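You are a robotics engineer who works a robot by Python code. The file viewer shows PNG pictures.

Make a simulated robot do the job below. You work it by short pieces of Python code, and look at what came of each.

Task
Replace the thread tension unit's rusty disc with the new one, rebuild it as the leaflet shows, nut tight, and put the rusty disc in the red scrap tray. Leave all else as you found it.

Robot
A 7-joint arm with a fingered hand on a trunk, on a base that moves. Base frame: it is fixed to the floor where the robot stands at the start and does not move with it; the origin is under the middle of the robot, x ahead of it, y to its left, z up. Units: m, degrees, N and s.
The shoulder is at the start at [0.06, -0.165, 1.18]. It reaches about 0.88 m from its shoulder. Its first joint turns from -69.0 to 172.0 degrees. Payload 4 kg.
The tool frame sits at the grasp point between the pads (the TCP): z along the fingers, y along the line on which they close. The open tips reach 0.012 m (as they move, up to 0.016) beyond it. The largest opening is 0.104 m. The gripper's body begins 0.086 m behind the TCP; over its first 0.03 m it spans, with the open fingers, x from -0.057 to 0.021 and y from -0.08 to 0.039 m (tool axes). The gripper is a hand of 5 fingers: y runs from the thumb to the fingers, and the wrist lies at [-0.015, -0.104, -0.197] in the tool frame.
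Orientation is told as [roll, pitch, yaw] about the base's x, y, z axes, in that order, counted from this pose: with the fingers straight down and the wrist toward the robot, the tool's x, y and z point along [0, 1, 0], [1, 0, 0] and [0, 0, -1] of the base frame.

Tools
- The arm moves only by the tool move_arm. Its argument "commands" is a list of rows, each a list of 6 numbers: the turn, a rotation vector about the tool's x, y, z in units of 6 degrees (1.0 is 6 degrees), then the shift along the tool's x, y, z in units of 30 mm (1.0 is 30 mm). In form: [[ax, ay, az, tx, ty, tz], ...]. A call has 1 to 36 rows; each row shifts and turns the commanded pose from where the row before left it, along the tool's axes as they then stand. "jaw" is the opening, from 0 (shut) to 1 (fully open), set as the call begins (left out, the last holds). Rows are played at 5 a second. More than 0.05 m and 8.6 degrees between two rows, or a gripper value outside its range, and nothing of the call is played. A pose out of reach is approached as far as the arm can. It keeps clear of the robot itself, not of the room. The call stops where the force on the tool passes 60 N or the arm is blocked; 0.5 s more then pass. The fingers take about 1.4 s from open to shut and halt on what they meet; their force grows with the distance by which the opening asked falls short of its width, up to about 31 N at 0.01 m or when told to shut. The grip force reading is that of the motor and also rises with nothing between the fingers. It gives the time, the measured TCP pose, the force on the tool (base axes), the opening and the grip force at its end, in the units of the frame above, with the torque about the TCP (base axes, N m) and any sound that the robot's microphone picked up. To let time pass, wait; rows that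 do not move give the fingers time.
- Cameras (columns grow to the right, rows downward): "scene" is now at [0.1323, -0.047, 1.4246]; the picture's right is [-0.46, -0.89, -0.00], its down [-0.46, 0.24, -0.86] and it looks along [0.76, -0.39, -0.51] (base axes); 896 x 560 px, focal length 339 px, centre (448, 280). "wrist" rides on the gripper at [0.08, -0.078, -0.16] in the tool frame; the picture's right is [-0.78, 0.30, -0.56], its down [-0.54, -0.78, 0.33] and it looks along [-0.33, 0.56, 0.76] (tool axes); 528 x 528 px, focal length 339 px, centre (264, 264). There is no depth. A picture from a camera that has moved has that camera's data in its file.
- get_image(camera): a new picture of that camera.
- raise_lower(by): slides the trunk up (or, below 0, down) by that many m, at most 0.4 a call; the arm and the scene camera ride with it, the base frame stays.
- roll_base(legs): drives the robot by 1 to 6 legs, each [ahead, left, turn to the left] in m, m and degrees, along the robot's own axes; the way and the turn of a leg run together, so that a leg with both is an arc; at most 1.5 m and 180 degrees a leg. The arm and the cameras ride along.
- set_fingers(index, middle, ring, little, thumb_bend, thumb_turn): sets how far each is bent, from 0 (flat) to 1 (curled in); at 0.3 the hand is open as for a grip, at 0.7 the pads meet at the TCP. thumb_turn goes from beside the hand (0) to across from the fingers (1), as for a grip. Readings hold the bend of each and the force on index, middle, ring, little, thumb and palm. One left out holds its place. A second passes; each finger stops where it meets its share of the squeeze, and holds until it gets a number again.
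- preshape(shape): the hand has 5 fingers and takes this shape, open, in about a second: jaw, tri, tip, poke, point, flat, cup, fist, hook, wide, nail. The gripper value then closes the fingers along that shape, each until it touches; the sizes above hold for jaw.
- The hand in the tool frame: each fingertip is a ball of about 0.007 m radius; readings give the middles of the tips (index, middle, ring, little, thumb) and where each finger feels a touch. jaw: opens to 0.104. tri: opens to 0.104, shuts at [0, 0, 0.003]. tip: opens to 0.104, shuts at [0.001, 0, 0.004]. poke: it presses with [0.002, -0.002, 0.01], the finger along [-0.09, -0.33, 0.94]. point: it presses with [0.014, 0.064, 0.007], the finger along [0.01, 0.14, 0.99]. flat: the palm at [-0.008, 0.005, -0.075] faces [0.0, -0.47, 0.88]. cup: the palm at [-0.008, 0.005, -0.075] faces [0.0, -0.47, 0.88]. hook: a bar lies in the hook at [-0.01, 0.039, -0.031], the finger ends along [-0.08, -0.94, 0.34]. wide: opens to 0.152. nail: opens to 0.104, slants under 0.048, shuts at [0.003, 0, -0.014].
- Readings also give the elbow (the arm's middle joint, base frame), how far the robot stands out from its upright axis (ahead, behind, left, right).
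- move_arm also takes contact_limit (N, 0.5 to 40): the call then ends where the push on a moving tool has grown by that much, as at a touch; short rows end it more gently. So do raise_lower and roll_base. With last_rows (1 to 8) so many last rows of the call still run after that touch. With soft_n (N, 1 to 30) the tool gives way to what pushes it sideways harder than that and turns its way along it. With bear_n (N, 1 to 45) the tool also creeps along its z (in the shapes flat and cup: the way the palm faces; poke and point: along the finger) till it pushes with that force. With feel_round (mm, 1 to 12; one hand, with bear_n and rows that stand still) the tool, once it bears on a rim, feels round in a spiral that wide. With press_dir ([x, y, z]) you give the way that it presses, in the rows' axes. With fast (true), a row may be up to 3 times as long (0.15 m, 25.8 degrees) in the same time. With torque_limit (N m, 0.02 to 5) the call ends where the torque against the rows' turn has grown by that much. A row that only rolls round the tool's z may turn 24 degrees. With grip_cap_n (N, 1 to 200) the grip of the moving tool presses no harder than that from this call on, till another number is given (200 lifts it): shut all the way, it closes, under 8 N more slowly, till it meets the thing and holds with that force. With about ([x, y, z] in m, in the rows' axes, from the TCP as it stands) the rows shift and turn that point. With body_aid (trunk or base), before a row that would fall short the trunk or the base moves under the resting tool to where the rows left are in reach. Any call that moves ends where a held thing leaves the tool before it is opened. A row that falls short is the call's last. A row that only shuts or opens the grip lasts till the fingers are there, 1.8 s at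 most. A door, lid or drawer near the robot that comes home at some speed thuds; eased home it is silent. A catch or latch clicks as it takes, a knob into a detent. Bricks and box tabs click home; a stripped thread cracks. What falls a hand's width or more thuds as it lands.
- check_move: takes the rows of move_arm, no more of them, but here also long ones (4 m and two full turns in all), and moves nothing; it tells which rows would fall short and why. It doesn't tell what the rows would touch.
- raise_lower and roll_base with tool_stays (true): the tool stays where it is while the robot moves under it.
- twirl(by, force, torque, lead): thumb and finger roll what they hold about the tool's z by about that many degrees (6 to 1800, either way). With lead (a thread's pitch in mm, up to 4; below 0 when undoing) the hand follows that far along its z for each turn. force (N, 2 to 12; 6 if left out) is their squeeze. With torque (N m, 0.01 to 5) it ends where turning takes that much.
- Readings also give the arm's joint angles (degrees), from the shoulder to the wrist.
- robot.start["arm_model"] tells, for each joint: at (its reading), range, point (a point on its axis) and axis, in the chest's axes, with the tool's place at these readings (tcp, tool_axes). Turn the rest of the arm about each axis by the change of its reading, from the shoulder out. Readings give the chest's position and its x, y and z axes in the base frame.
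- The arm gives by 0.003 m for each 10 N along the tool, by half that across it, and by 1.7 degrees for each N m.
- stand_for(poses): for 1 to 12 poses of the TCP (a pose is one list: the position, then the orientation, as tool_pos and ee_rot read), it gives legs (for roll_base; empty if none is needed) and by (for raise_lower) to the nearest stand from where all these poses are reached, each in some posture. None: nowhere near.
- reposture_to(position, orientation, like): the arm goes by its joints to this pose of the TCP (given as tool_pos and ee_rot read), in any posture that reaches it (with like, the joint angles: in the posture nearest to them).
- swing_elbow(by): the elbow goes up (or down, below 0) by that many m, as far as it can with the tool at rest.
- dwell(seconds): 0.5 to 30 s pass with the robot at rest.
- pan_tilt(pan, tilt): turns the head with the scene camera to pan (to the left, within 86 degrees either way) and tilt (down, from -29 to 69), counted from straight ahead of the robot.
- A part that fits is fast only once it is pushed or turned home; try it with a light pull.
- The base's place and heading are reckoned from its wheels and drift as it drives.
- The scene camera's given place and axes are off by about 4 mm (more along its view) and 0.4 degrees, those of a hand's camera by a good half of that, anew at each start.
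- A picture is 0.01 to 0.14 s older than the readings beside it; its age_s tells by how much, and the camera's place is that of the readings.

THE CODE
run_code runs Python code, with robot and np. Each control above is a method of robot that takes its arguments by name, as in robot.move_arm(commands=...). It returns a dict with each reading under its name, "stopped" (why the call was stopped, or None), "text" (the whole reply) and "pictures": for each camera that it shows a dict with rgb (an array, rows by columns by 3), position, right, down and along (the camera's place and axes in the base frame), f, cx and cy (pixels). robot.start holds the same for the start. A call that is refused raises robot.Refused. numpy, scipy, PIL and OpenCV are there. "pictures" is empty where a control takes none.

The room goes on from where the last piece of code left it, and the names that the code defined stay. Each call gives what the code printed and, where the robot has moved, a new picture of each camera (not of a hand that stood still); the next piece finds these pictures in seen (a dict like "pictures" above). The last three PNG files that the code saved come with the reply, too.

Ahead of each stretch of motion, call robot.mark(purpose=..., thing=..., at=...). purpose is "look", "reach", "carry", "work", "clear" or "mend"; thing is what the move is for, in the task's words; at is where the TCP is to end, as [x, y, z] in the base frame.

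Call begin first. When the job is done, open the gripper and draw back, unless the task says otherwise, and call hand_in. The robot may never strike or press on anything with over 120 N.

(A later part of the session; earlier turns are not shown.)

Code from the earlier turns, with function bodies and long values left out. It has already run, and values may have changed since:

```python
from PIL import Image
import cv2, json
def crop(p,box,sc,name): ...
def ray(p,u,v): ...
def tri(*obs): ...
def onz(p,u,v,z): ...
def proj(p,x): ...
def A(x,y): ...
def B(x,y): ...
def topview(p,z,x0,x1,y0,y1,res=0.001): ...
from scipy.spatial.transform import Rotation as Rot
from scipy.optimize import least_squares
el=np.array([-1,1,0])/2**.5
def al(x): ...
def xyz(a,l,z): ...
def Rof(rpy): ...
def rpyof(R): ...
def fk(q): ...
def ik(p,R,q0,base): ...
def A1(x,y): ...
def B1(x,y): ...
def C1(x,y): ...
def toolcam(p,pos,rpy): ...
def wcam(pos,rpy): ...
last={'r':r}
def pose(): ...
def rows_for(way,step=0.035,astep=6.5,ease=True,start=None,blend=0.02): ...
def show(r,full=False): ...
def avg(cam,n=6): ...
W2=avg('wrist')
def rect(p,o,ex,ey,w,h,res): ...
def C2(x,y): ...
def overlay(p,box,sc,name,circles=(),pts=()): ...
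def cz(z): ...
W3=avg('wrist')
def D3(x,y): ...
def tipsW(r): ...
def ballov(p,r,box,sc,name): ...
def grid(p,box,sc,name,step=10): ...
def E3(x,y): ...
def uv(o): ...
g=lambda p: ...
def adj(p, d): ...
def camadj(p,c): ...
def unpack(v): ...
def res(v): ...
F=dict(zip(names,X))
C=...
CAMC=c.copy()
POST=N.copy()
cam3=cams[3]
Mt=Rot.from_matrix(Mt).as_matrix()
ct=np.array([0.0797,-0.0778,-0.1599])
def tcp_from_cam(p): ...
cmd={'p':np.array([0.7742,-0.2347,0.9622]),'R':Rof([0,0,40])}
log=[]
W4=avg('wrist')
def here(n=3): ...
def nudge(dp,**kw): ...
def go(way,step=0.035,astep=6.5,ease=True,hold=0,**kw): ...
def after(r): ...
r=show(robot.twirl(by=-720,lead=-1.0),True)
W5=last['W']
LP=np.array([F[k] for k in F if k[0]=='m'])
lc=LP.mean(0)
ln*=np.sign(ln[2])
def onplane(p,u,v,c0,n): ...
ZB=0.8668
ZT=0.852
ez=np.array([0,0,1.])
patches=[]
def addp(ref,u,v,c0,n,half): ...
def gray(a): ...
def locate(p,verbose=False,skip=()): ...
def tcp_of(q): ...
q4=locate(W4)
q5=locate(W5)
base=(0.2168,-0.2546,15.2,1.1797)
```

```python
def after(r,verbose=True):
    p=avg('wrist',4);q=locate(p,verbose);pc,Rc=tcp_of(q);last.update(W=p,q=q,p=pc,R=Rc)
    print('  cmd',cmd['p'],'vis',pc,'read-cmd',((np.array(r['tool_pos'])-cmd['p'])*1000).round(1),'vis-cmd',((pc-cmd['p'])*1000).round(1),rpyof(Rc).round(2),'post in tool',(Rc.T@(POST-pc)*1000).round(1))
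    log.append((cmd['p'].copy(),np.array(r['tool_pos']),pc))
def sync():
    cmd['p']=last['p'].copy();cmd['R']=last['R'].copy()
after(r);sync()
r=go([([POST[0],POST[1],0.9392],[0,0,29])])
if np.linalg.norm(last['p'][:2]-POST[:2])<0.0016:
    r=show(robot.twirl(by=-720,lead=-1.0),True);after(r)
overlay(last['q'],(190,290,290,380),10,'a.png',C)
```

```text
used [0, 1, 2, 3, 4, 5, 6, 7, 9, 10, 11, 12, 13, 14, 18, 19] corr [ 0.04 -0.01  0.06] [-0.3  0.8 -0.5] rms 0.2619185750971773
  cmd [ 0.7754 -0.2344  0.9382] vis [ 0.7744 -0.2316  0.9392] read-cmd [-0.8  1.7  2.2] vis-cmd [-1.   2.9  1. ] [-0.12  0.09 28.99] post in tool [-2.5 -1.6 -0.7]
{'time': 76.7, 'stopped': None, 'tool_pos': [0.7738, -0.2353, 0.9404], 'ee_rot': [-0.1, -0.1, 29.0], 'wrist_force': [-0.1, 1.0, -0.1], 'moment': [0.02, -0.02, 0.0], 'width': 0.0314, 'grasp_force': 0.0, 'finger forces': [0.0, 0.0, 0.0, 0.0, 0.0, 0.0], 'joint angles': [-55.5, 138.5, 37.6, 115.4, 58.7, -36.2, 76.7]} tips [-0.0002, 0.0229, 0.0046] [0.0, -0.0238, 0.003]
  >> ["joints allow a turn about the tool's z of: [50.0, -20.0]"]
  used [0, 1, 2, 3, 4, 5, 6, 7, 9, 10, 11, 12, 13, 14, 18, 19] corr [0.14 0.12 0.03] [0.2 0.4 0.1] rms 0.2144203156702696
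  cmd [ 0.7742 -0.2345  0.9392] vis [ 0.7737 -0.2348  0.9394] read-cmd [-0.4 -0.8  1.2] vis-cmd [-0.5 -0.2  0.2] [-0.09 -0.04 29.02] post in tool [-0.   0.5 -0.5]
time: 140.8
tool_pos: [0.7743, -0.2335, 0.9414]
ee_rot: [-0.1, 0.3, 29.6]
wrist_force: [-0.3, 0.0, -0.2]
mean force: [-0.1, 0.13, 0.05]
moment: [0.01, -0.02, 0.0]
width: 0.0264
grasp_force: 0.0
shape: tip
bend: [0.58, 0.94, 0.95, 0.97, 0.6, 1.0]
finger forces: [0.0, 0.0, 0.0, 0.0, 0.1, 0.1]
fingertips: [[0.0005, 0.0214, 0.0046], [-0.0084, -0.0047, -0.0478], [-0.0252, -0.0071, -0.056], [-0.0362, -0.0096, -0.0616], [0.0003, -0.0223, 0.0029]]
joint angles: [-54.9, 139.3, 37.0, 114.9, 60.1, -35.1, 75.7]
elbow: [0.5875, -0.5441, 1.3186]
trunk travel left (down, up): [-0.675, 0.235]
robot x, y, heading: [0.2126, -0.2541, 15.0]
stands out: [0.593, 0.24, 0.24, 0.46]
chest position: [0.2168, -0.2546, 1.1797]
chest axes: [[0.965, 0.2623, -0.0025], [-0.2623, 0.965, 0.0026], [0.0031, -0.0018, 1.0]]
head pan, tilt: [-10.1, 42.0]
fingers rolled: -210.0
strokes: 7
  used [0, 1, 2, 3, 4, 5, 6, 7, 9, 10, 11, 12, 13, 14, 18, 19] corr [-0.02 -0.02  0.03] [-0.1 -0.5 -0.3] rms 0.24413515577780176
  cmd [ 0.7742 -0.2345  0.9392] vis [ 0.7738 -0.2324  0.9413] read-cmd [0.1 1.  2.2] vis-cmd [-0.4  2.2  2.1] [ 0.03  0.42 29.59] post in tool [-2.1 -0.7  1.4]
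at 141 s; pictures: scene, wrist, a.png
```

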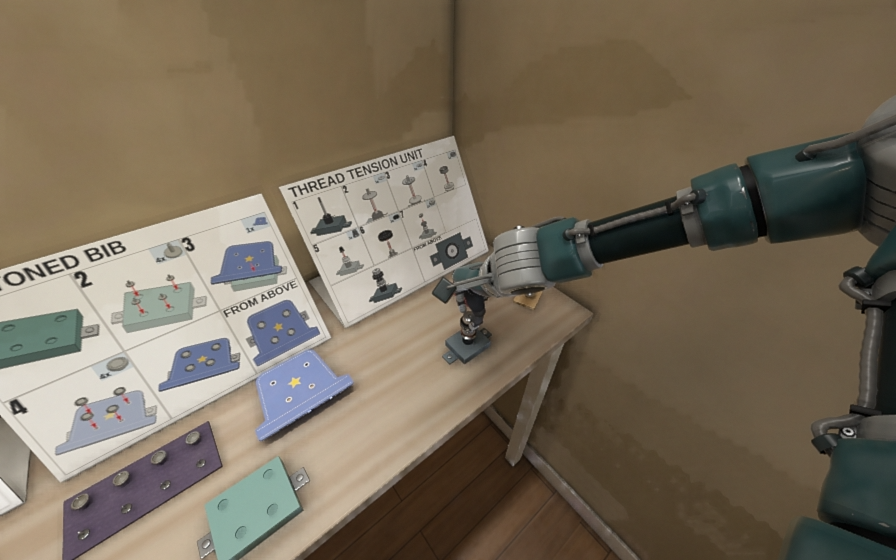

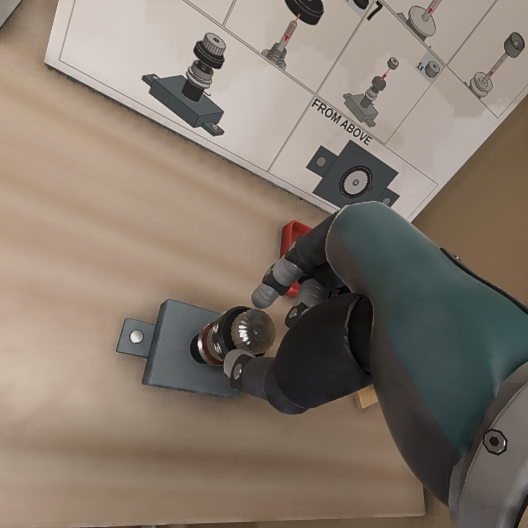

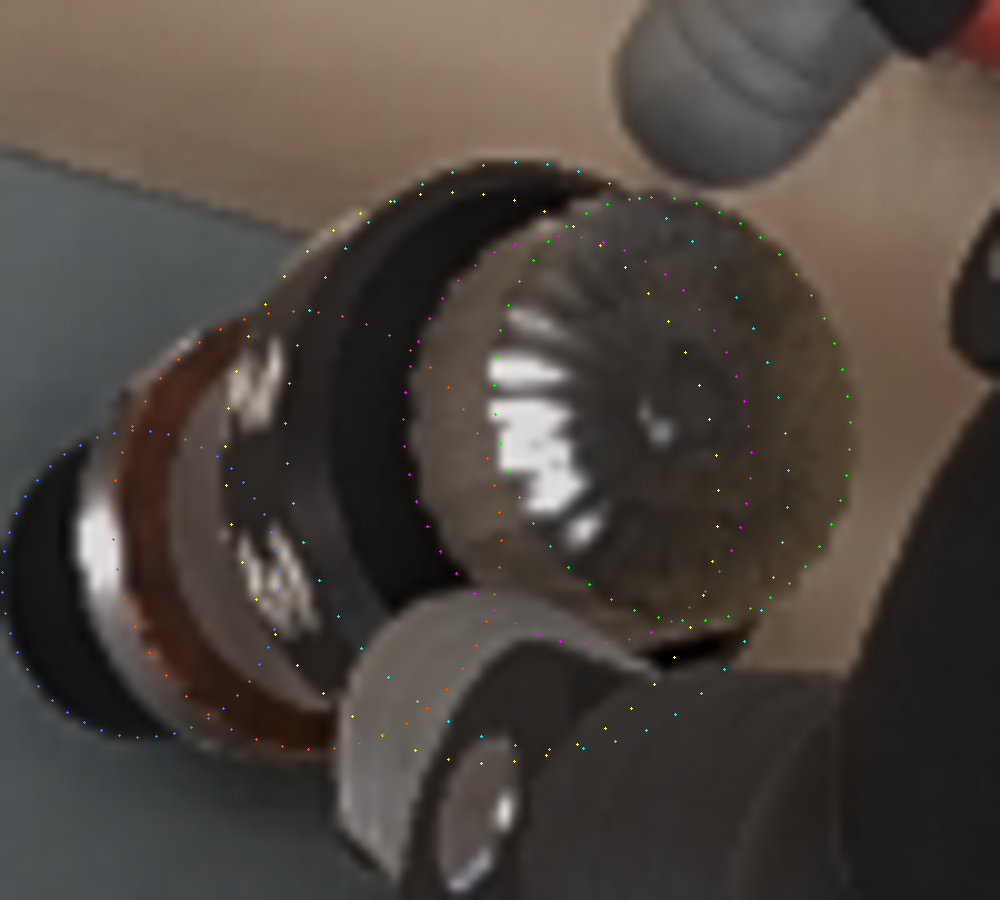

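```python
from scipy.ndimage import map_coordinates,gaussian_filter
def edge_off(q,c0,rad,angs,w=2.5,chan=None):
    im=q['rgb'].astype('f4');out=[]
    for t in np.radians(angs):
        e=np.array([np.cos(t),np.sin(t),0]);tn=np.array([-np.sin(t),np.cos(t),0])
        u=proj(q,c0+rad*e);tt=proj(q,c0+rad*e+1e-4*tn)-u;tt/=np.linalg.norm(tt);nn=np.array([tt[1],-tt[0]])
        if nn@(proj(q,c0+(rad+1e-4)*e)-u)<0: nn=-nn
        ss=np.arange(-w,w+.01,0.1);P=u[None]+ss[:,None]*nn-.5
        prof=np.stack([np.mean([map_coordinates(im[...,k],[(P+a*tt)[:,1],(P+a*tt)[:,0]],order=3,prefilter=True) for a in(-.7,0,.7)],0) for k in range(3)],-1)
        g_=np.linalg.norm(np.gradient(prof,axis=0),axis=1);g_=gaussian_filter(g_,2);i=g_.argmax()
        out.append((ss[i],g_[i]*10,u+ss[i]*nn,nn))
    return out
q6=last['q']
for nm,q in (('W3',cam3),('W4',q4),('W5',q5),('W6',q6)):
    d=POST-q['position'];az=np.degrees(np.arctan2(d[1],d[0]))
    o=edge_off(q,cz(0.9394),0.012,az+np.arange(-10,51,5));o2=edge_off(q,cz(0.9289),0.012,az+180+np.arange(-40,21,5));o3=edge_off(q,cz(0.8668),0.011,az+180+np.arange(-30,31,5))
    dz=np.linalg.norm(proj(q,cz(0.9404))-proj(q,cz(0.9394)))
    print(nm,round(az),np.mean([x[0] for x in o]).round(2),-np.mean([x[0] for x in o2]).round(2),-np.mean([x[0] for x in o3]).round(2),'px/mm',dz)
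```

```text
W3 -6 0.34 0.51 -0.3 px/mm 0.8548680811455397
W4 -6 -0.02 0.48 -0.32 px/mm 1.0214063594677436
W5 -18 0.22 0.68 -0.16 px/mm 1.0263832756503348
W6 -17 0.48 0.76 -0.19 px/mm 1.0005782092361464
at 141 s; pictures: none, as the robot has not moved
```

```python
for czz in (1.24,1.18,1.12,1.06,1.0):
    base=(0.2168,-0.2546,15.2,czz);print('chest',czz)
    q00,_,_=ik([POST[0],POST[1],0.94],Rof([0,0,30]),np.array(r['joint angles']),base)
    out={}
    for ys in (range(30,131,20),range(10,-51,-20)):
        q=q00.copy()
        for y in ys:
            q,e,elb=ik([POST[0],POST[1],0.94],Rof([0,0,y]),q,base);out[y]=(q.round(0),round(e,4),al(elb).round(2))
    for y in sorted(out): print('  ',y,*out[y])
```

```text
chest 1.24
   -50 [-66. 147.  46. 110.  73. -77. 142.] 0.0493 [ 0.1  -0.79  1.35]
   -30 [-66. 147.  44. 113.  63. -70. 131.] 0.0312 [ 0.1  -0.79  1.35]
   -10 [-66. 147.  41. 114.  54. -61. 120.] 0.0113 [ 0.1  -0.79  1.35]
   10 [-66. 144.  39. 114.  46. -49. 105.] 0.0 [ 0.08 -0.8   1.34]
   30 [-66. 138.  39. 112.  46. -34.  83.] 0.0 [ 0.05 -0.81  1.33]
   50 [-58. 146.  24. 108.  47.  -9.  74.] 0.0 [ 0.07 -0.79  1.38]
   70 [-59. 147.  21. 101.   4.  11. 101.] 0.0 [ 0.08 -0.78  1.38]
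   90 [-63. 146.  26.  92.  -2.  29.  89.] 0.0 [ 0.08 -0.79  1.36]
   110 [-66. 147.  30.  85.  -7.  44.  78.] 0.0079 [ 0.09 -0.79  1.34]
   130 [-66. 147.  32.  83. -13.  55.  67.] 0.0282 [ 0.09 -0.79  1.34]
chest 1.18
   -50 [-66. 147.  55. 109.  77. -86. 138.] 0.0288 [ 0.1  -0.79  1.29]
   -30 [-66. 147.  53. 111.  68. -79. 125.] 0.0089 [ 0.1  -0.79  1.29]
   -10 [-60. 147.  44. 115.  62. -64. 114.] 0.0 [ 0.09 -0.78  1.31]
   10 [-57. 142.  40. 116.  57. -50.  98.] 0.0 [ 0.06 -0.79  1.32]
   30 [-55. 138.  37. 115.  59. -34.  75.] 0.0 [ 0.03 -0.8   1.32]
   50 [-56. 135.  37. 110.  82. -23.  33.] 0.0 [ 0.02 -0.81  1.31]
   70 [-66. 129.  50. 103. 113. -30. -19.] 0.0 [ 0.   -0.83  1.26]
   90 [-66. 134.  47.  94. 141. -39. -59.] 0.0 [ 0.03 -0.82  1.27]
   110 [-66. 141.  43.  85. 157. -52. -87.] 0.0 [ 0.06 -0.81  1.28]
   130 [ -66.  147.   39.   78.  163.  -65. -107.] 0.0059 [ 0.1  -0.79  1.29]
chest 1.12
   -50 [-66. 147.  64. 106.  79. -96. 133.] 0.0148 [ 0.1  -0.78  1.23]
   -30 [-62. 147.  58. 110.  74. -85. 120.] 0.0 [ 0.09 -0.78  1.25]
   -10 [-51. 147.  44. 115.  72. -64. 108.] 0.0 [ 0.06 -0.77  1.29]
   10 [-48. 142.  40. 117.  69. -50.  90.] 0.0 [ 0.03 -0.78  1.3 ]
   30 [-47. 137.  38. 115.  74. -36.  64.] 0.0 [ 0.01 -0.79  1.29]
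   50 [-53. 131.  45. 111.  93. -33.  23.] 0.0 [-0.01 -0.81  1.25]
   70 [-64. 127.  58. 103. 113. -40. -16.] 0.0 [-0.01 -0.83  1.21]
   90 [-66. 130.  59.  95. 133. -49. -50.] 0.0 [ 0.01 -0.83  1.21]
   110 [-66. 136.  55.  85. 147. -61. -76.] 0.0 [ 0.04 -0.81  1.22]
   130 [-66. 144.  51.  76. 155. -74. -97.] 0.0 [ 0.08 -0.8   1.23]
chest 1.06
   -50 [ -66.  147.   73.  103.   81. -105.  129.] 0.0071 [ 0.1  -0.78  1.18]
   -30 [-55. 147.  59. 108.  81. -87. 115.] 0.0 [ 0.07 -0.77  1.22]
   -10 [-43. 147.  45. 113.  81. -65. 100.] 0.0 [ 0.04 -0.76  1.27]
   10 [-42. 141.  43. 115.  79. -54.  80.] 0.0 [ 0.01 -0.77  1.25]
   30 [-43. 134.  44. 114.  86. -44.  53.] 0.0 [-0.02 -0.79  1.23]
   50 [-50. 129.  52. 109. 100. -42.  18.] 0.0 [-0.03 -0.81  1.2 ]
   70 [-59. 126.  62. 102. 117. -48. -16.] 0.0 [-0.02 -0.82  1.16]
   90 [-66. 128.  69.  93. 129. -59. -44.] 0.0 [-0.   -0.83  1.15]
   110 [-66. 134.  66.  84. 142. -69. -69.] 0.0 [ 0.03 -0.82  1.16]
   130 [-66. 141.  62.  75. 149. -82. -90.] 0.0 [ 0.07 -0.8   1.17]
chest 1.0
   -50 [ -66.  147.   82.   99.   80. -114.  123.] 0.006 [ 0.1  -0.78  1.12]
   -30 [-49. 147.  62. 105.  87. -91. 109.] 0.0 [ 0.06 -0.76  1.19]
   -10 [-37. 147.  47. 110.  90. -68.  92.] 0.0 [ 0.02 -0.74  1.23]
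   10 [-38. 139.  49. 112.  88. -59.  72.] 0.0 [-0.01 -0.77  1.2 ]
   30 [-41. 133.  51. 110.  94. -52.  45.] 0.0 [-0.03 -0.79  1.18]
   50 [-47. 128.  58. 106. 106. -51.  15.] 0.0 [-0.03 -0.81  1.15]
   70 [-56. 127.  67.  99. 120. -56. -16.] 0.0 [-0.02 -0.82  1.12]
   90 [-63. 129.  74.  90. 131. -66. -41.] 0.0 [ 0.   -0.82  1.1 ]
   110 [-66. 134.  76.  80. 139. -78. -63.] 0.0 [ 0.03 -0.82  1.1 ]
   130 [-66. 141.  72.  71. 145. -90. -84.] 0.0 [ 0.07 -0.8   1.11]
at 141 s; pictures: none, as the robot has not moved
```

```python
sync()
r=go([([POST[0],POST[1],0.9395],[0,0,29])],jaw=0.42)
r=show(robot.raise_lower(by=-0.11,tool_stays=True),True);after(r)
for sg in (1,-1):
    t=robot.check_move(commands=[[0,0,sg*10/6,0,0,0]]*12);print(sg,t['text'])
```

```text
{'time': 141.5, 'stopped': None, 'tool_pos': [0.7741, -0.2348, 0.9391], 'ee_rot': [-0.1, -0.2, 29.1], 'wrist_force': [-0.1, -0.2, 0.5], 'moment': [0.01, 0.02, -0.02], 'width': 0.0403, 'grasp_force': 0.0, 'finger forces': [0.0, 0.0, 0.0, 0.0, 0.0, 0.0], 'joint angles': [-55.4, 138.7, 37.2, 115.3, 58.2, -35.7, 77.2]} tips [0.0005, 0.0282, 0.0041] [0.0003, -0.0302, 0.0033]
  >> ["joints allow a turn about the tool's z of: [50.0, -20.0]"]
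  used [0, 1, 2, 3, 4, 5, 6, 7, 9, 10, 11, 12, 13, 14, 18, 19] corr [ 0.01  0.05 -0.05] [-0.3 -0.6 -0.2] rms 0.21671332777302366
  cmd [ 0.7742 -0.2345  0.9395] vis [ 0.7739 -0.2349  0.9387] read-cmd [-0.1 -0.3 -0.4] vis-cmd [-0.3 -0.3 -0.8] [-0.07 -0.1  29.11] post in tool [ 0.1  0.4 -1.2]
time: 143.7
tool_pos: [0.7731, -0.2342, 0.9417]
ee_rot: [-0.1, -0.2, 29.1]
wrist_force: [0.7, -0.1, 0.5]
moment: [0.02, 0.01, 0.02]
width: 0.0402
grasp_force: 0.0
shape: tip
bend: [0.53, 0.93, 0.95, 0.96, 0.54, 1.0]
finger forces: [0.0, 0.0, 0.1, 0.0, 0.0, 0.1]
fingertips: [[-0.0002, 0.0288, 0.0036], [-0.0085, -0.0032, -0.0484], [-0.0252, -0.0071, -0.056], [-0.0359, -0.0075, -0.062], [0.0003, -0.0302, 0.0033]]
joint angles: [-40.0, 138.7, 37.9, 114.4, 84.6, -39.1, 57.9]
elbow: [0.544, -0.5558, 1.2647]
trunk travel left (down, up): [-0.565, 0.345]
robot x, y, heading: [0.2126, -0.2541, 15.0]
stands out: [0.596, 0.24, 0.24, 0.463]
chest position: [0.2162, -0.2544, 1.0726]
chest axes: [[0.965, 0.2623, -0.0023], [-0.2623, 0.965, 0.0026], [0.0029, -0.0019, 1.0]]
head pan, tilt: [-10.1, 42.0]
  used [0, 1, 2, 3, 4, 5, 6, 7, 9, 10, 11, 12, 13, 14, 18, 19] corr [0.06 0.1  0.06] [-0.5 -0.7  0.3] rms 0.21182903625982347
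  cmd [ 0.7742 -0.2345  0.9395] vis [ 0.7743 -0.2346  0.9401] read-cmd [-1.1  0.3  2.2] vis-cmd [ 0.1 -0.   0.6] [-0.08 -0.12 29.12] post in tool [ 0.1 -0.1  0.1]
1 would fall short: row 8, 9, 10, 11, 12 (row 8: joint 1, 2 at its end (1 is at the shoulder); short by 0.001 m and 10.0 degrees; another posture of the arm reaches the last pose; with body_aid the robot looks for a place from which the rows are in reach)
fingertips at the last pose, as now bent (base frame): [[0.774, -0.264, 0.935], [0.765, -0.231, 0.987], [0.749, -0.228, 0.995], [0.738, -0.226, 1.001], [0.775, -0.205, 0.936]]
-1 would fall short: row 12 (row 12: joint 1, 2 at its end (1 is at the shoulder); short by 0.001 m and 4.0 degrees; another posture of the arm reaches the last pose; with body_aid the robot looks for a place from which the rows are in reach)
fingertips at the last pose, as now bent (base frame): [[0.749, -0.22, 0.935], [0.782, -0.229, 0.988], [0.793, -0.217, 0.996], [0.799, -0.208, 1.002], [0.8, -0.251, 0.937]]
at 144 s; pictures: scene, wrist
```

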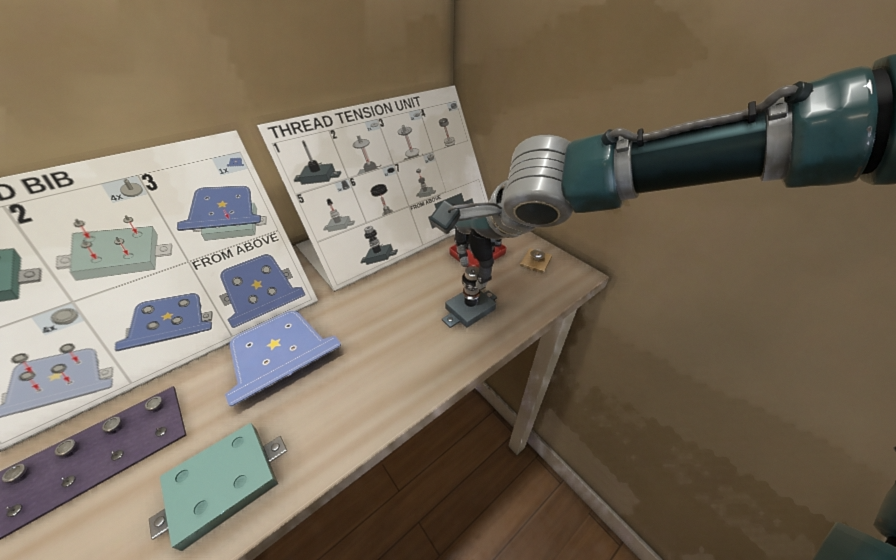

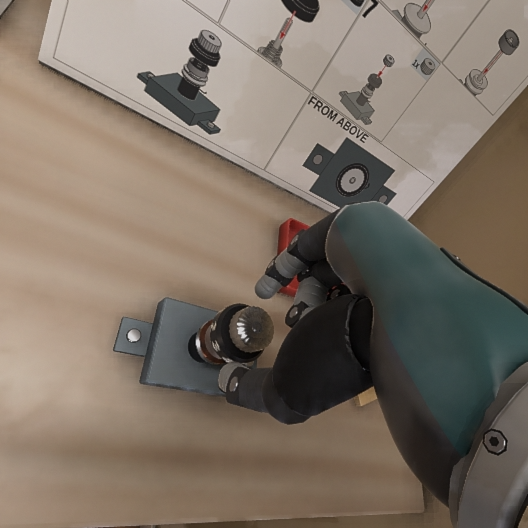

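```python
def turn_to(yaw,z=None,astep=12,xy=None,hold=0,pre=0,**kw):
    y0=rpyof(cmd['R'])[2];n=int(np.ceil(abs(yaw-y0)/astep))+1
    w=np.ones(n);w[0]=w[-1]=0.5;w/=w.sum()
    p1=cmd['p'].copy()
    if z is not None:p1[2]=z
    if xy is not None:p1[:2]=xy
    rows=[[0]*6]*pre;pp,Rp=cmd['p'],cmd['R']
    for f in np.cumsum(w):
        pn=cmd['p']+f*(p1-cmd['p']);Rn=Rof([0,0,y0+f*(yaw-y0)])
        rv=np.degrees(Rot.from_matrix(Rp.T@Rn).as_rotvec());rv[:2]=0
        rows.append([float(x) for x in np.r_[rv/6,Rp.T@(pn-pp)/0.03]]);pp,Rp=pn,Rn
    r=show(robot.move_arm(commands=rows+[[0]*6]*hold,**kw));cmd['p'],cmd['R']=p1,Rof([0,0,yaw]);after(r);return r
robot.mark(purpose="work",thing="nut of the tension unit (undo)",at=[POST[0],POST[1],0.9395])
try:
    r=turn_to(-20,z=0.9390,jaw=0.36)
except robot.Refused as e: print(e)
overlay(last['q'],(190,290,290,380),10,'a.png',C)
```

```text
{'time': 145.3, 'stopped': None, 'tool_pos': [0.7746, -0.2341, 0.9391], 'ee_rot': [0.5, -0.2, -20.1], 'wrist_force': [-0.2, 0.3, 0.7], 'moment': [0.02, 0.03, 0.01], 'width': 0.0357, 'grasp_force': 0.0, 'finger forces': [0.0, 0.0, 0.1, 0.0, 0.0, 0.0], 'joint angles': [-50.5, 146.7, 52.9, 111.9, 79.0, -77.1, 109.8]} tips [0.0009, 0.0256, 0.0042] [0.0005, -0.026, 0.0029]
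  >> ["joints allow a turn about the tool's z of: [20.0, -160.0]"]
  used [1, 4] corr [-0.01  0.03  0.03] [-0.5 -0.7 -3.2] rms 0.2776312125189125
  cmd [ 0.7742 -0.2345  0.939 ] vis [ 0.7736 -0.2351  0.9359] read-cmd [0.4 0.4 0.1] vis-cmd [-0.6 -0.5 -3.1] [  0.28  -0.11 -20.13] post in tool [ 0.7  0.4 -4.1]
at 145 s; pictures: scene, wrist, a.png
```

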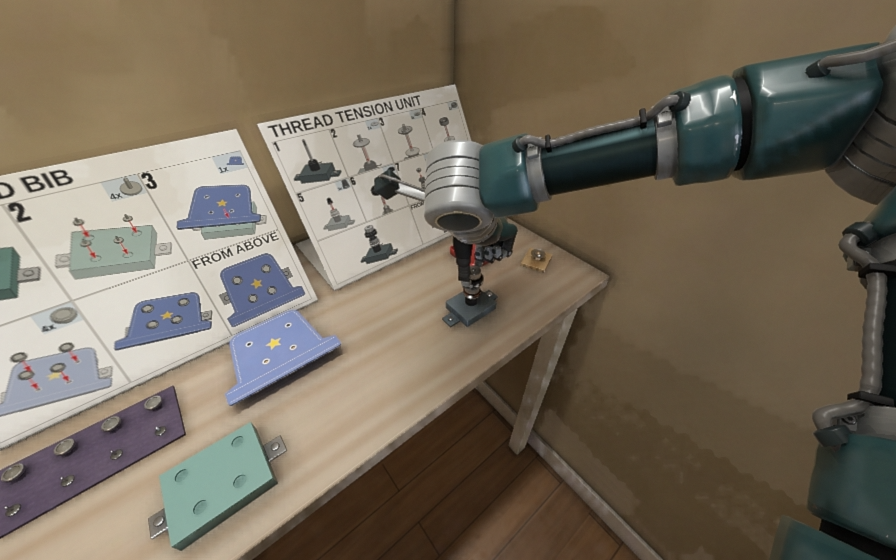

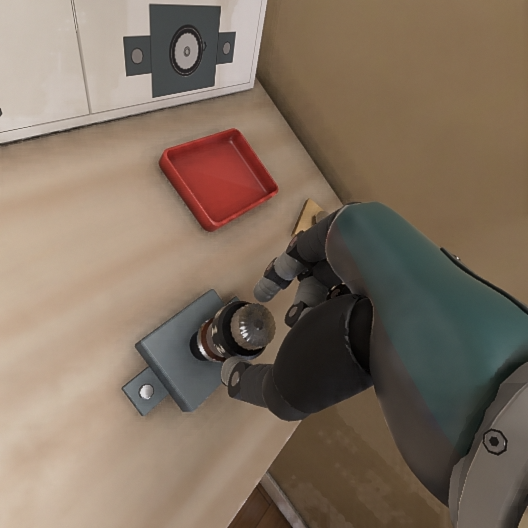

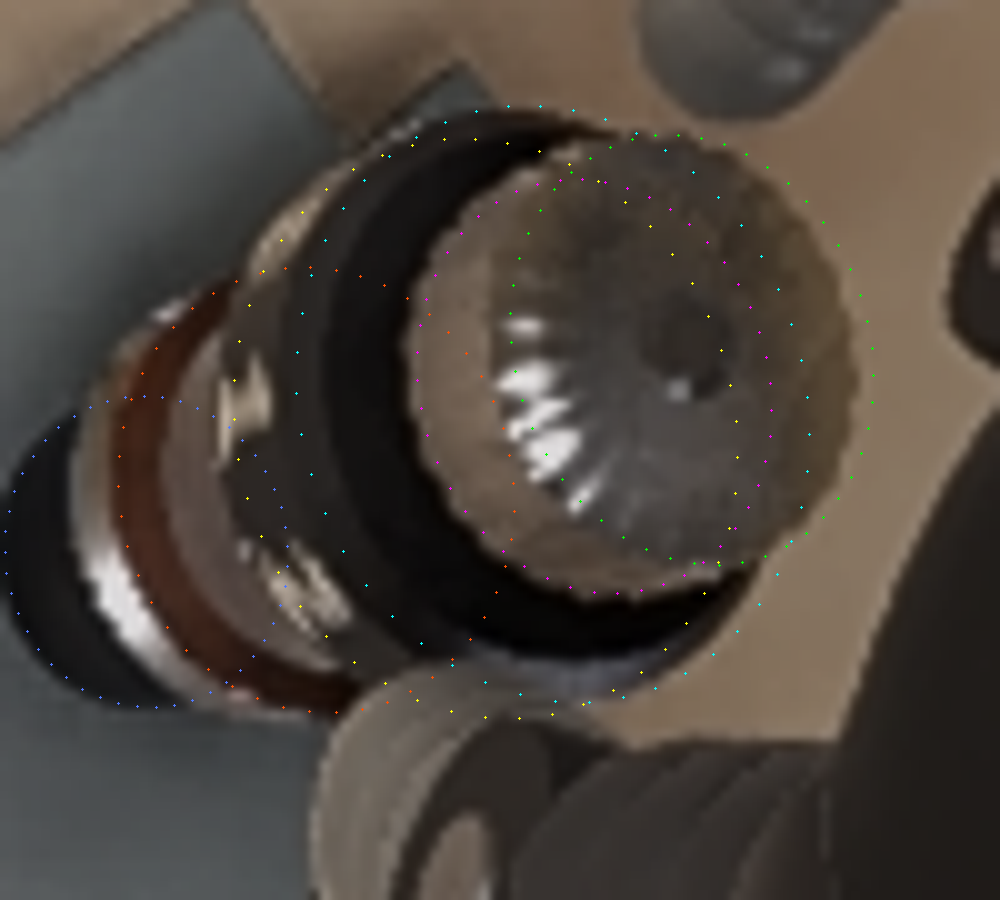

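```python
W7=last['W']
def grip(cap,jaw=0.0,n=1,**kw):
    r=show(robot.move_arm(commands=[[0]*6]*n,jaw=jaw,grip_cap_n=cap,**kw));return r
r=grip(10);W8=avg('wrist',3)
r=turn_to(115,z=0.9394,astep=10,hold=0)
W9=last['W']
def pair(ps,box,sc,name):
    Image.fromarray(np.hstack([np.array(Image.fromarray(p['rgb']).crop(box).resize((int((box[2]-box[0])*sc),int((box[3]-box[1])*sc)),Image.BICUBIC)) for p in ps])).save(name)
pair([W8,W9],(190,280,290,380),8,'a.png')
```

```text
{'time': 146.8, 'stopped': None, 'tool_pos': [0.7748, -0.234, 0.9388], 'ee_rot': [0.3, -0.3, -20.1], 'wrist_force': [1.4, 0.2, 0.4], 'moment': [0.01, 0.0, -0.03], 'width': 0.019, 'grasp_force': 8.2, 'finger forces': [10.6, 0.1, 0.0, 0.0, 8.5, 0.0], 'joint angles': [-50.5, 146.8, 52.9, 111.9, 79.0, -77.1, 109.7]} tips [0.0009, 0.0177, 0.004] [0.0007, -0.0166, 0.0027]
  >> ['mean force: [0.84, 0.09, 0.16]', 'touch: [[0.0006, 0.0128, 0.0042], -, -, -, [-0.0001, -0.0109, 0.0031]]', "joints allow a turn about the tool's z of: [20.0, -160.0]"]
{'time': 150.3, 'stopped': None, 'tool_pos': [0.7695, -0.2341, 0.9385], 'ee_rot': [-0.2, -0.4, 115.0], 'wrist_force': [-12.9, 0.6, 0.6], 'moment': [0.05, -0.04, -0.05], 'width': 0.0121, 'grasp_force': 9.7, 'finger forces': [7.4, 0.0, 0.0, 0.1, 11.2, 0.0], 'joint angles': [-66.6, 135.6, 64.9, 82.9, 143.2, -70.7, -74.1]} tips [0.0008, 0.0123, 0.0035] [0.012, -0.0039, -0.0003]
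  >> ['touch: [[-0.0008, 0.0085, 0.0036], -, -, -, [0.0074, -0.007, -0.0036]]', "joints allow a turn about the tool's z of: [70.0, -30.0]"]
  used [] corr [0. 0. 0.] [0. 0. 0.] rms None
  cmd [ 0.7742 -0.2345  0.9394] vis [ 0.7699 -0.2348  0.9381] read-cmd [-4.7  0.4 -0.9] vis-cmd [-4.3 -0.3 -1.3] [ -0.25  -0.38 115.08] post in tool [-4.  -1.6 -1.9]
at 150 s; pictures: scene, wrist, a.png
```

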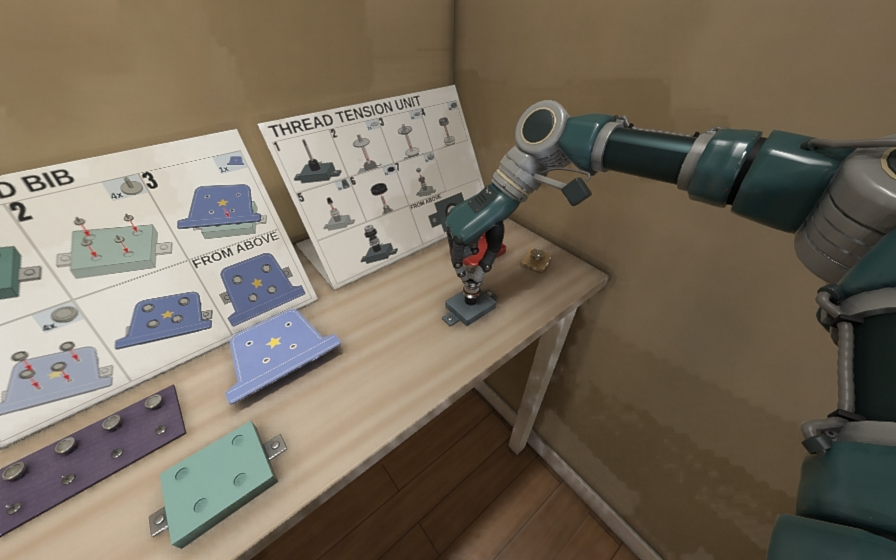

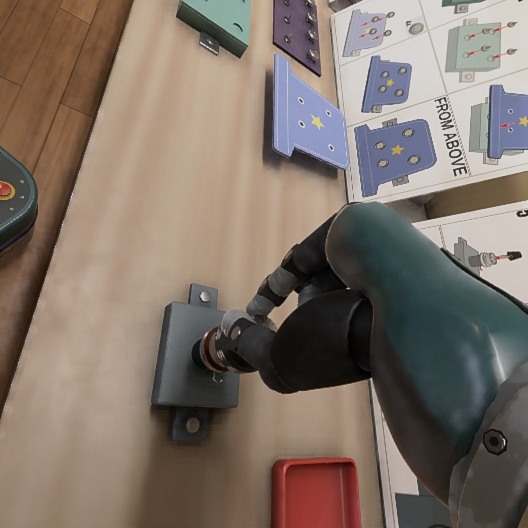

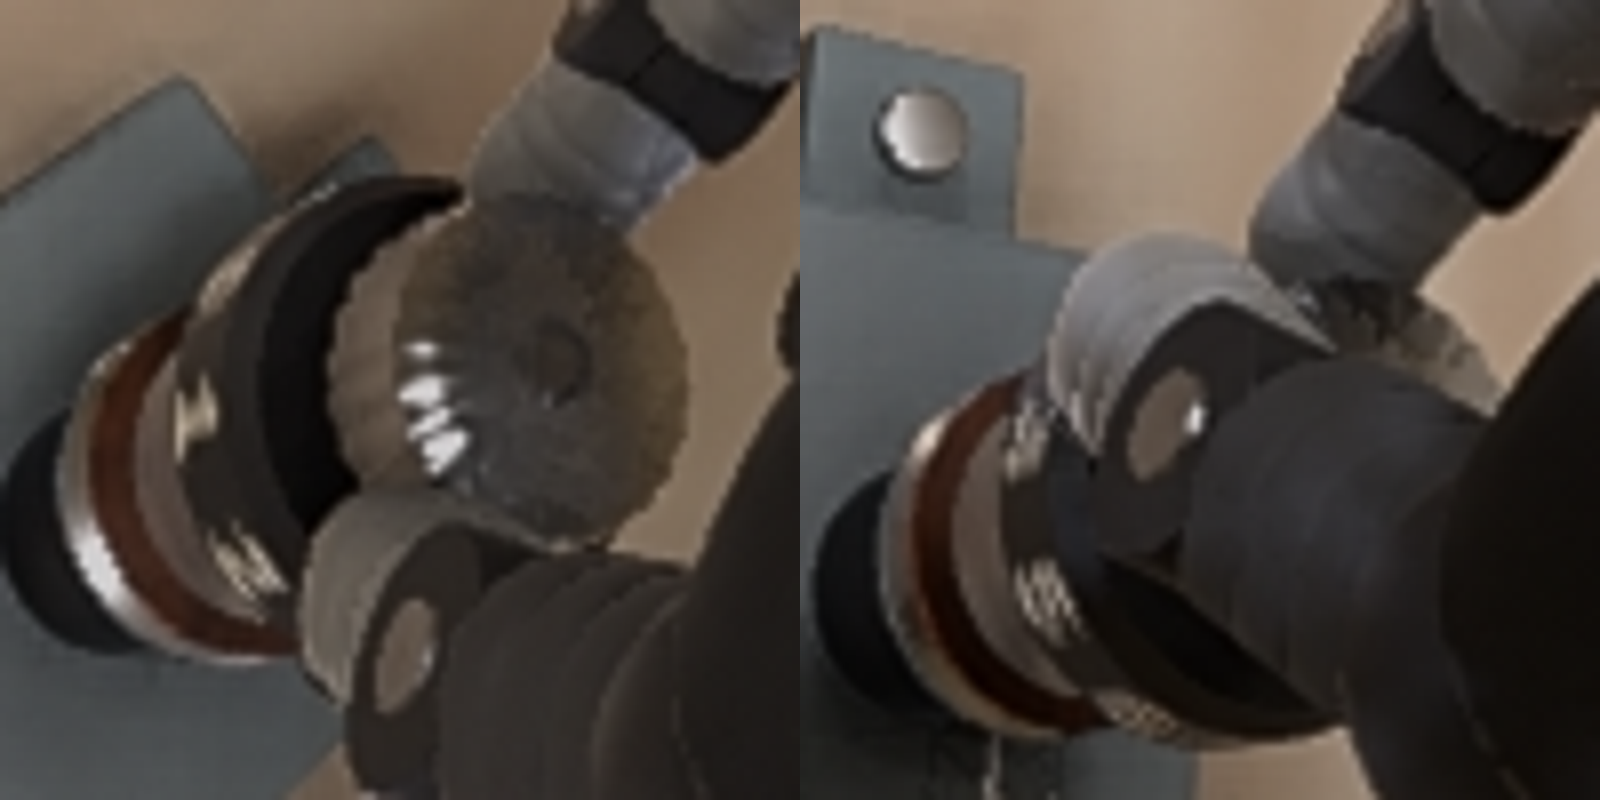

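```python
robot.mark(purpose="mend",thing="nut of the tension unit (pinch slipped)",at=[POST[0],POST[1],0.9394])
r=show(robot.move_arm(commands=[[0]*6],jaw=0.42));after(r)
W10=last['W']
overlay(last['q'],(190,290,290,380),10,'a.png',C)
r=turn_to(29,z=0.9392,astep=14)
W11=last['W'];q11=last['q']
overlay(q11,(190,290,290,380),10,'b.png',C)
def rise(q):
    d=POST-q['position'];az=np.degrees(np.arctan2(d[1],d[0]))
    o=edge_off(q,cz(0.9394),0.012,az+np.arange(-10,51,5));o2=edge_off(q,cz(0.9289),0.012,az+180+np.arange(-40,21,5));o3=edge_off(q,cz(0.8668),0.011,az+180+np.arange(-30,31,5))
    print(round(az),np.mean([x[0] for x in o]).round(2),-np.mean([x[0] for x in o2]).round(2),-np.mean([x[0] for x in o3]).round(2))
rise(q11)
```

```text
{'time': 152.3, 'stopped': None, 'tool_pos': [0.7707, -0.2343, 0.9383], 'ee_rot': [-0.2, -0.5, 115.0], 'wrist_force': [0.3, -0.2, -0.5], 'moment': [0.01, -0.01, -0.03], 'width': 0.0426, 'grasp_force': 0.0, 'finger forces': [0.1, 0.1, 0.0, 0.0, 0.0, 0.1], 'joint angles': [-66.4, 135.4, 64.9, 83.4, 143.1, -70.6, -73.9]} tips [-0.0005, 0.0286, 0.0041] [0.0, -0.0299, 0.0032]
  >> ['mean force: [-5.05, 0.78, 1.22]', "joints allow a turn about the tool's z of: [70.0, -30.0]"]
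  used [1, 2, 3] corr [0.12 0.01 0.03] [-0.1  0.7  0.6] rms 0.21195155563364262
  cmd [ 0.7742 -0.2345  0.9394] vis [ 0.7698 -0.2339  0.9387] read-cmd [-3.5  0.2 -1.1] vis-cmd [-4.4  0.7 -0.7] [ -0.25  -0.64 115.13] post in tool [-3.7 -2.4 -1.3]
{'time': 154.4, 'stopped': None, 'tool_pos': [0.7743, -0.2353, 0.9395], 'ee_rot': [0.3, -0.2, 28.7], 'wrist_force': [-0.8, -0.3, -0.5], 'moment': [0.03, -0.03, -0.03], 'width': 0.0426, 'grasp_force': 0.0, 'finger forces': [0.1, 0.0, 0.0, 0.0, 0.0, 0.1], 'joint angles': [-37.5, 141.2, 34.1, 114.5, 86.2, -35.7, 58.6]} tips [-0.0005, 0.0286, 0.0041] [0.0, -0.0299, 0.0032]
  >> ["joints allow a turn about the tool's z of: [70.0, -110.0]"]
  used [0, 1, 2, 3, 4, 5, 6, 7, 9, 10, 11, 12, 13, 14, 18, 19] corr [0.08 0.05 0.05] [ 0.7 -0.2 -0.2] rms 0.2330066657230676
  cmd [ 0.7742 -0.2345  0.9392] vis [ 0.7747 -0.234   0.9389] read-cmd [ 0.1 -0.8  0.3] vis-cmd [ 0.5  0.5 -0.3] [ 0.21 -0.19 28.79] post in tool [-0.2 -0.7 -1. ]
-17 0.26 0.61 -0.25
at 154 s; pictures: scene, wrist, a.png, b.png
```

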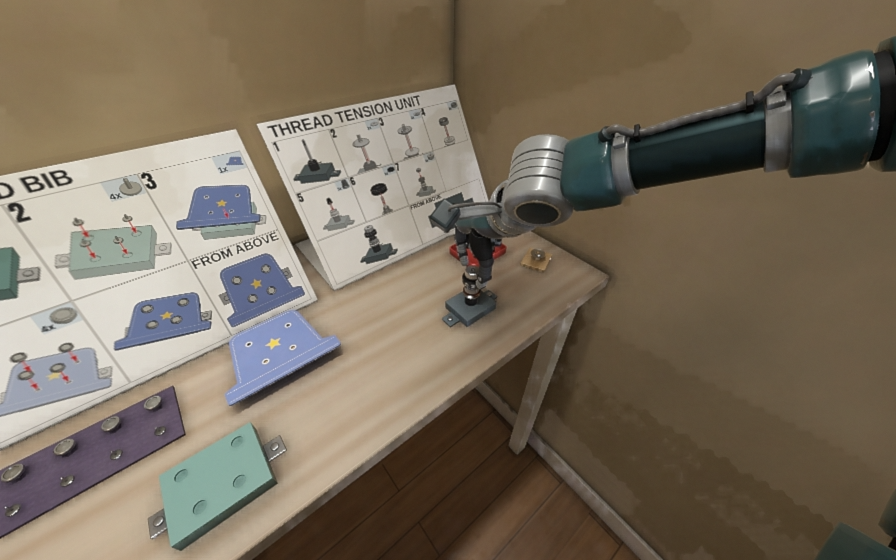

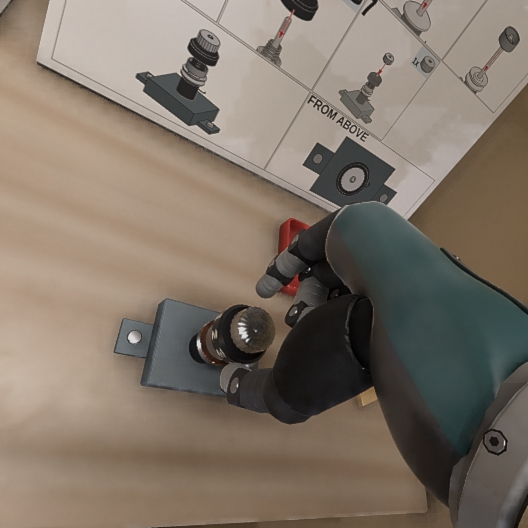

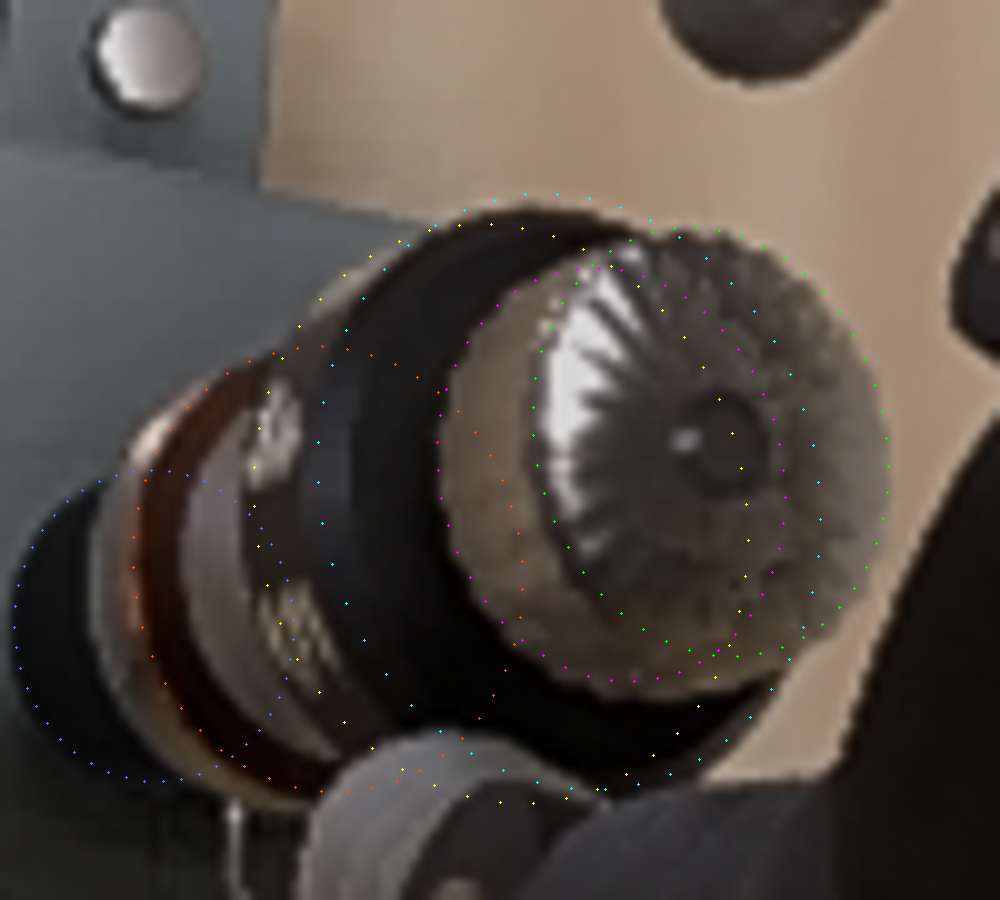

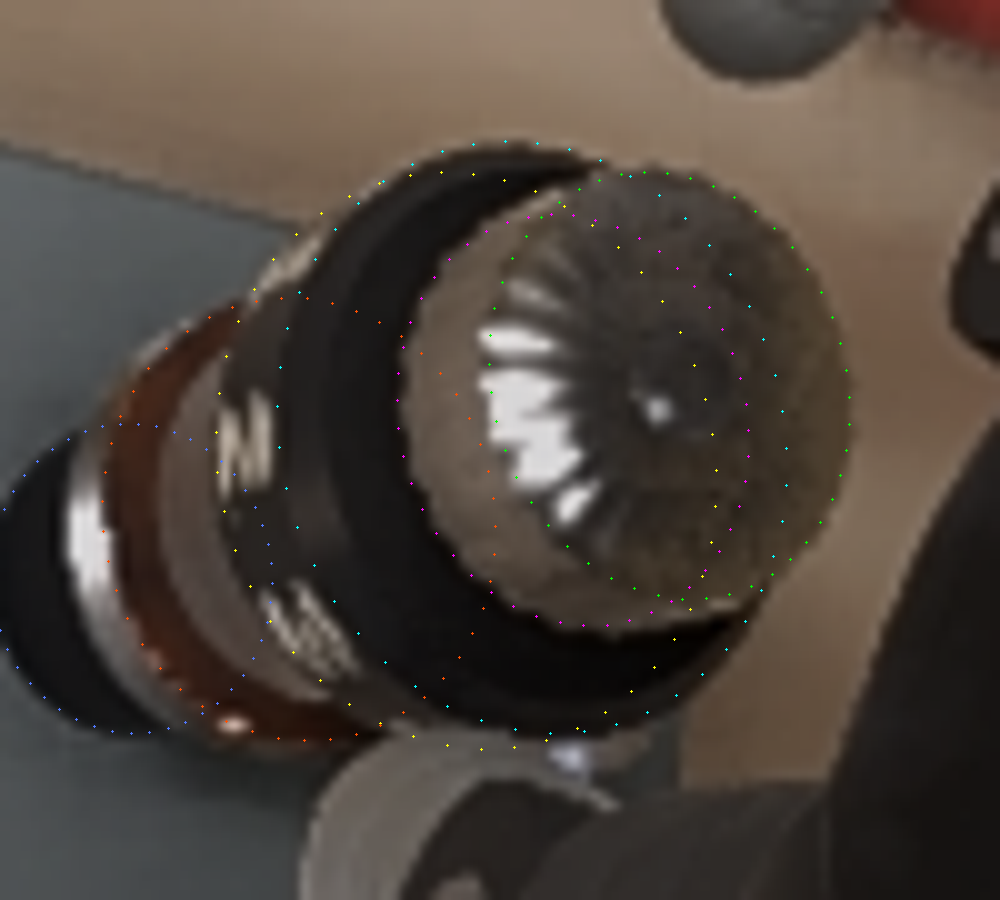

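```python
robot.mark(purpose="work",thing="nut of the tension unit (break loose)",at=[POST[0],POST[1],0.9392])
r=grip(22);Wa=avg('wrist',3)
ims=[Wa]
for y in (41,53):
    r=turn_to(y,astep=6);ims.append(last['W'])
    if abs(r['fingertips'][4][0])>0.006: break
pair(ims,(200,280,290,380),6,'a.png')
```

```text
{'time': 156.1, 'stopped': None, 'tool_pos': [0.7741, -0.2343, 0.9393], 'ee_rot': [0.3, -0.2, 28.7], 'wrist_force': [2.8, 1.2, -0.1], 'moment': [0.0, -0.03, 0.03], 'width': 0.0149, 'grasp_force': 21.7, 'finger forces': [22.8, 0.0, 0.0, 0.0, 20.2, 0.1], 'joint angles': [-37.5, 141.2, 34.0, 114.5, 86.2, -35.7, 58.6]} tips [-0.0002, 0.0153, 0.0038] [-0.0003, -0.0172, 0.0026]
  >> ['mean force: [1.11, 0.28, 0.06]', 'touch: [[-0.0007, 0.0119, 0.0039], -, -, -, [0.0002, -0.0116, 0.003]]', "joints allow a turn about the tool's z of: [70.0, -110.0]"]
{'time': 157.1, 'stopped': None, 'tool_pos': [0.7739, -0.2345, 0.9392], 'ee_rot': [-0.1, -0.2, 40.9], 'wrist_force': [1.9, 0.9, 0.1], 'moment': [0.02, -0.05, -0.02], 'width': 0.0145, 'grasp_force': 21.8, 'finger forces': [23.1, 0.1, 0.0, 0.0, 20.6, 0.0], 'joint angles': [-41.7, 135.4, 39.6, 112.1, 94.3, -35.7, 36.2]} tips [-0.0002, 0.0153, 0.0038] [-0.0003, -0.0172, 0.0026]
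  >> ['touch: [[0.0007, 0.0114, 0.0041], -, -, -, [-0.0001, -0.0118, 0.0025]]', "joints allow a turn about the tool's z of: [80.0, -100.0]"]
  used [0, 1, 2, 3, 4, 5, 6, 7, 8, 9, 10, 11, 12, 13, 14, 15, 16, 18] corr [0.06 0.07 0.04] [0.  0.2 0.1] rms 0.029622456427070756
  cmd [ 0.7742 -0.2345  0.9392] vis [ 0.7746 -0.2341  0.9386] read-cmd [-0.3  0.   0. ] vis-cmd [ 0.4  0.4 -0.6] [-0.1  -0.08 40.89] post in tool [-0.1 -0.5 -1.3]
{'time': 158.1, 'stopped': None, 'tool_pos': [0.7736, -0.2348, 0.9394], 'ee_rot': [0.0, -0.4, 52.8], 'wrist_force': [2.8, 2.3, 0.6], 'moment': [0.01, -0.03, -0.03], 'width': 0.0145, 'grasp_force': 22.1, 'finger forces': [24.1, 0.1, 0.1, 0.0, 19.9, 0.0], 'joint angles': [-46.1, 131.2, 44.8, 109.0, 105.4, -36.6, 12.7]} tips [0.0004, 0.0161, 0.0038] [-0.0003, -0.0172, 0.0026]
  >> ['touch: [[-0.0003, 0.0122, 0.0035], -, -, -, [0.0002, -0.0116, 0.0027]]', "joints allow a turn about the tool's z of: [90.0, -90.0]"]
  used [0, 1, 2, 3, 4, 5, 6, 7, 8, 9, 10, 12, 13, 14, 15, 16, 18] corr [ 0.05  0.09 -0.22] [-1.3  1.5 -0.4] rms 0.21057579113378894
  cmd [ 0.7742 -0.2345  0.9392] vis [ 0.7742 -0.2343  0.9391] read-cmd [-0.6 -0.3  0.2] vis-cmd [ 0.   0.2 -0.1] [ 0.02 -0.26 52.6 ] post in tool [-0.1 -0.2 -0.8]
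at 158 s; pictures: scene, wrist, a.png
```

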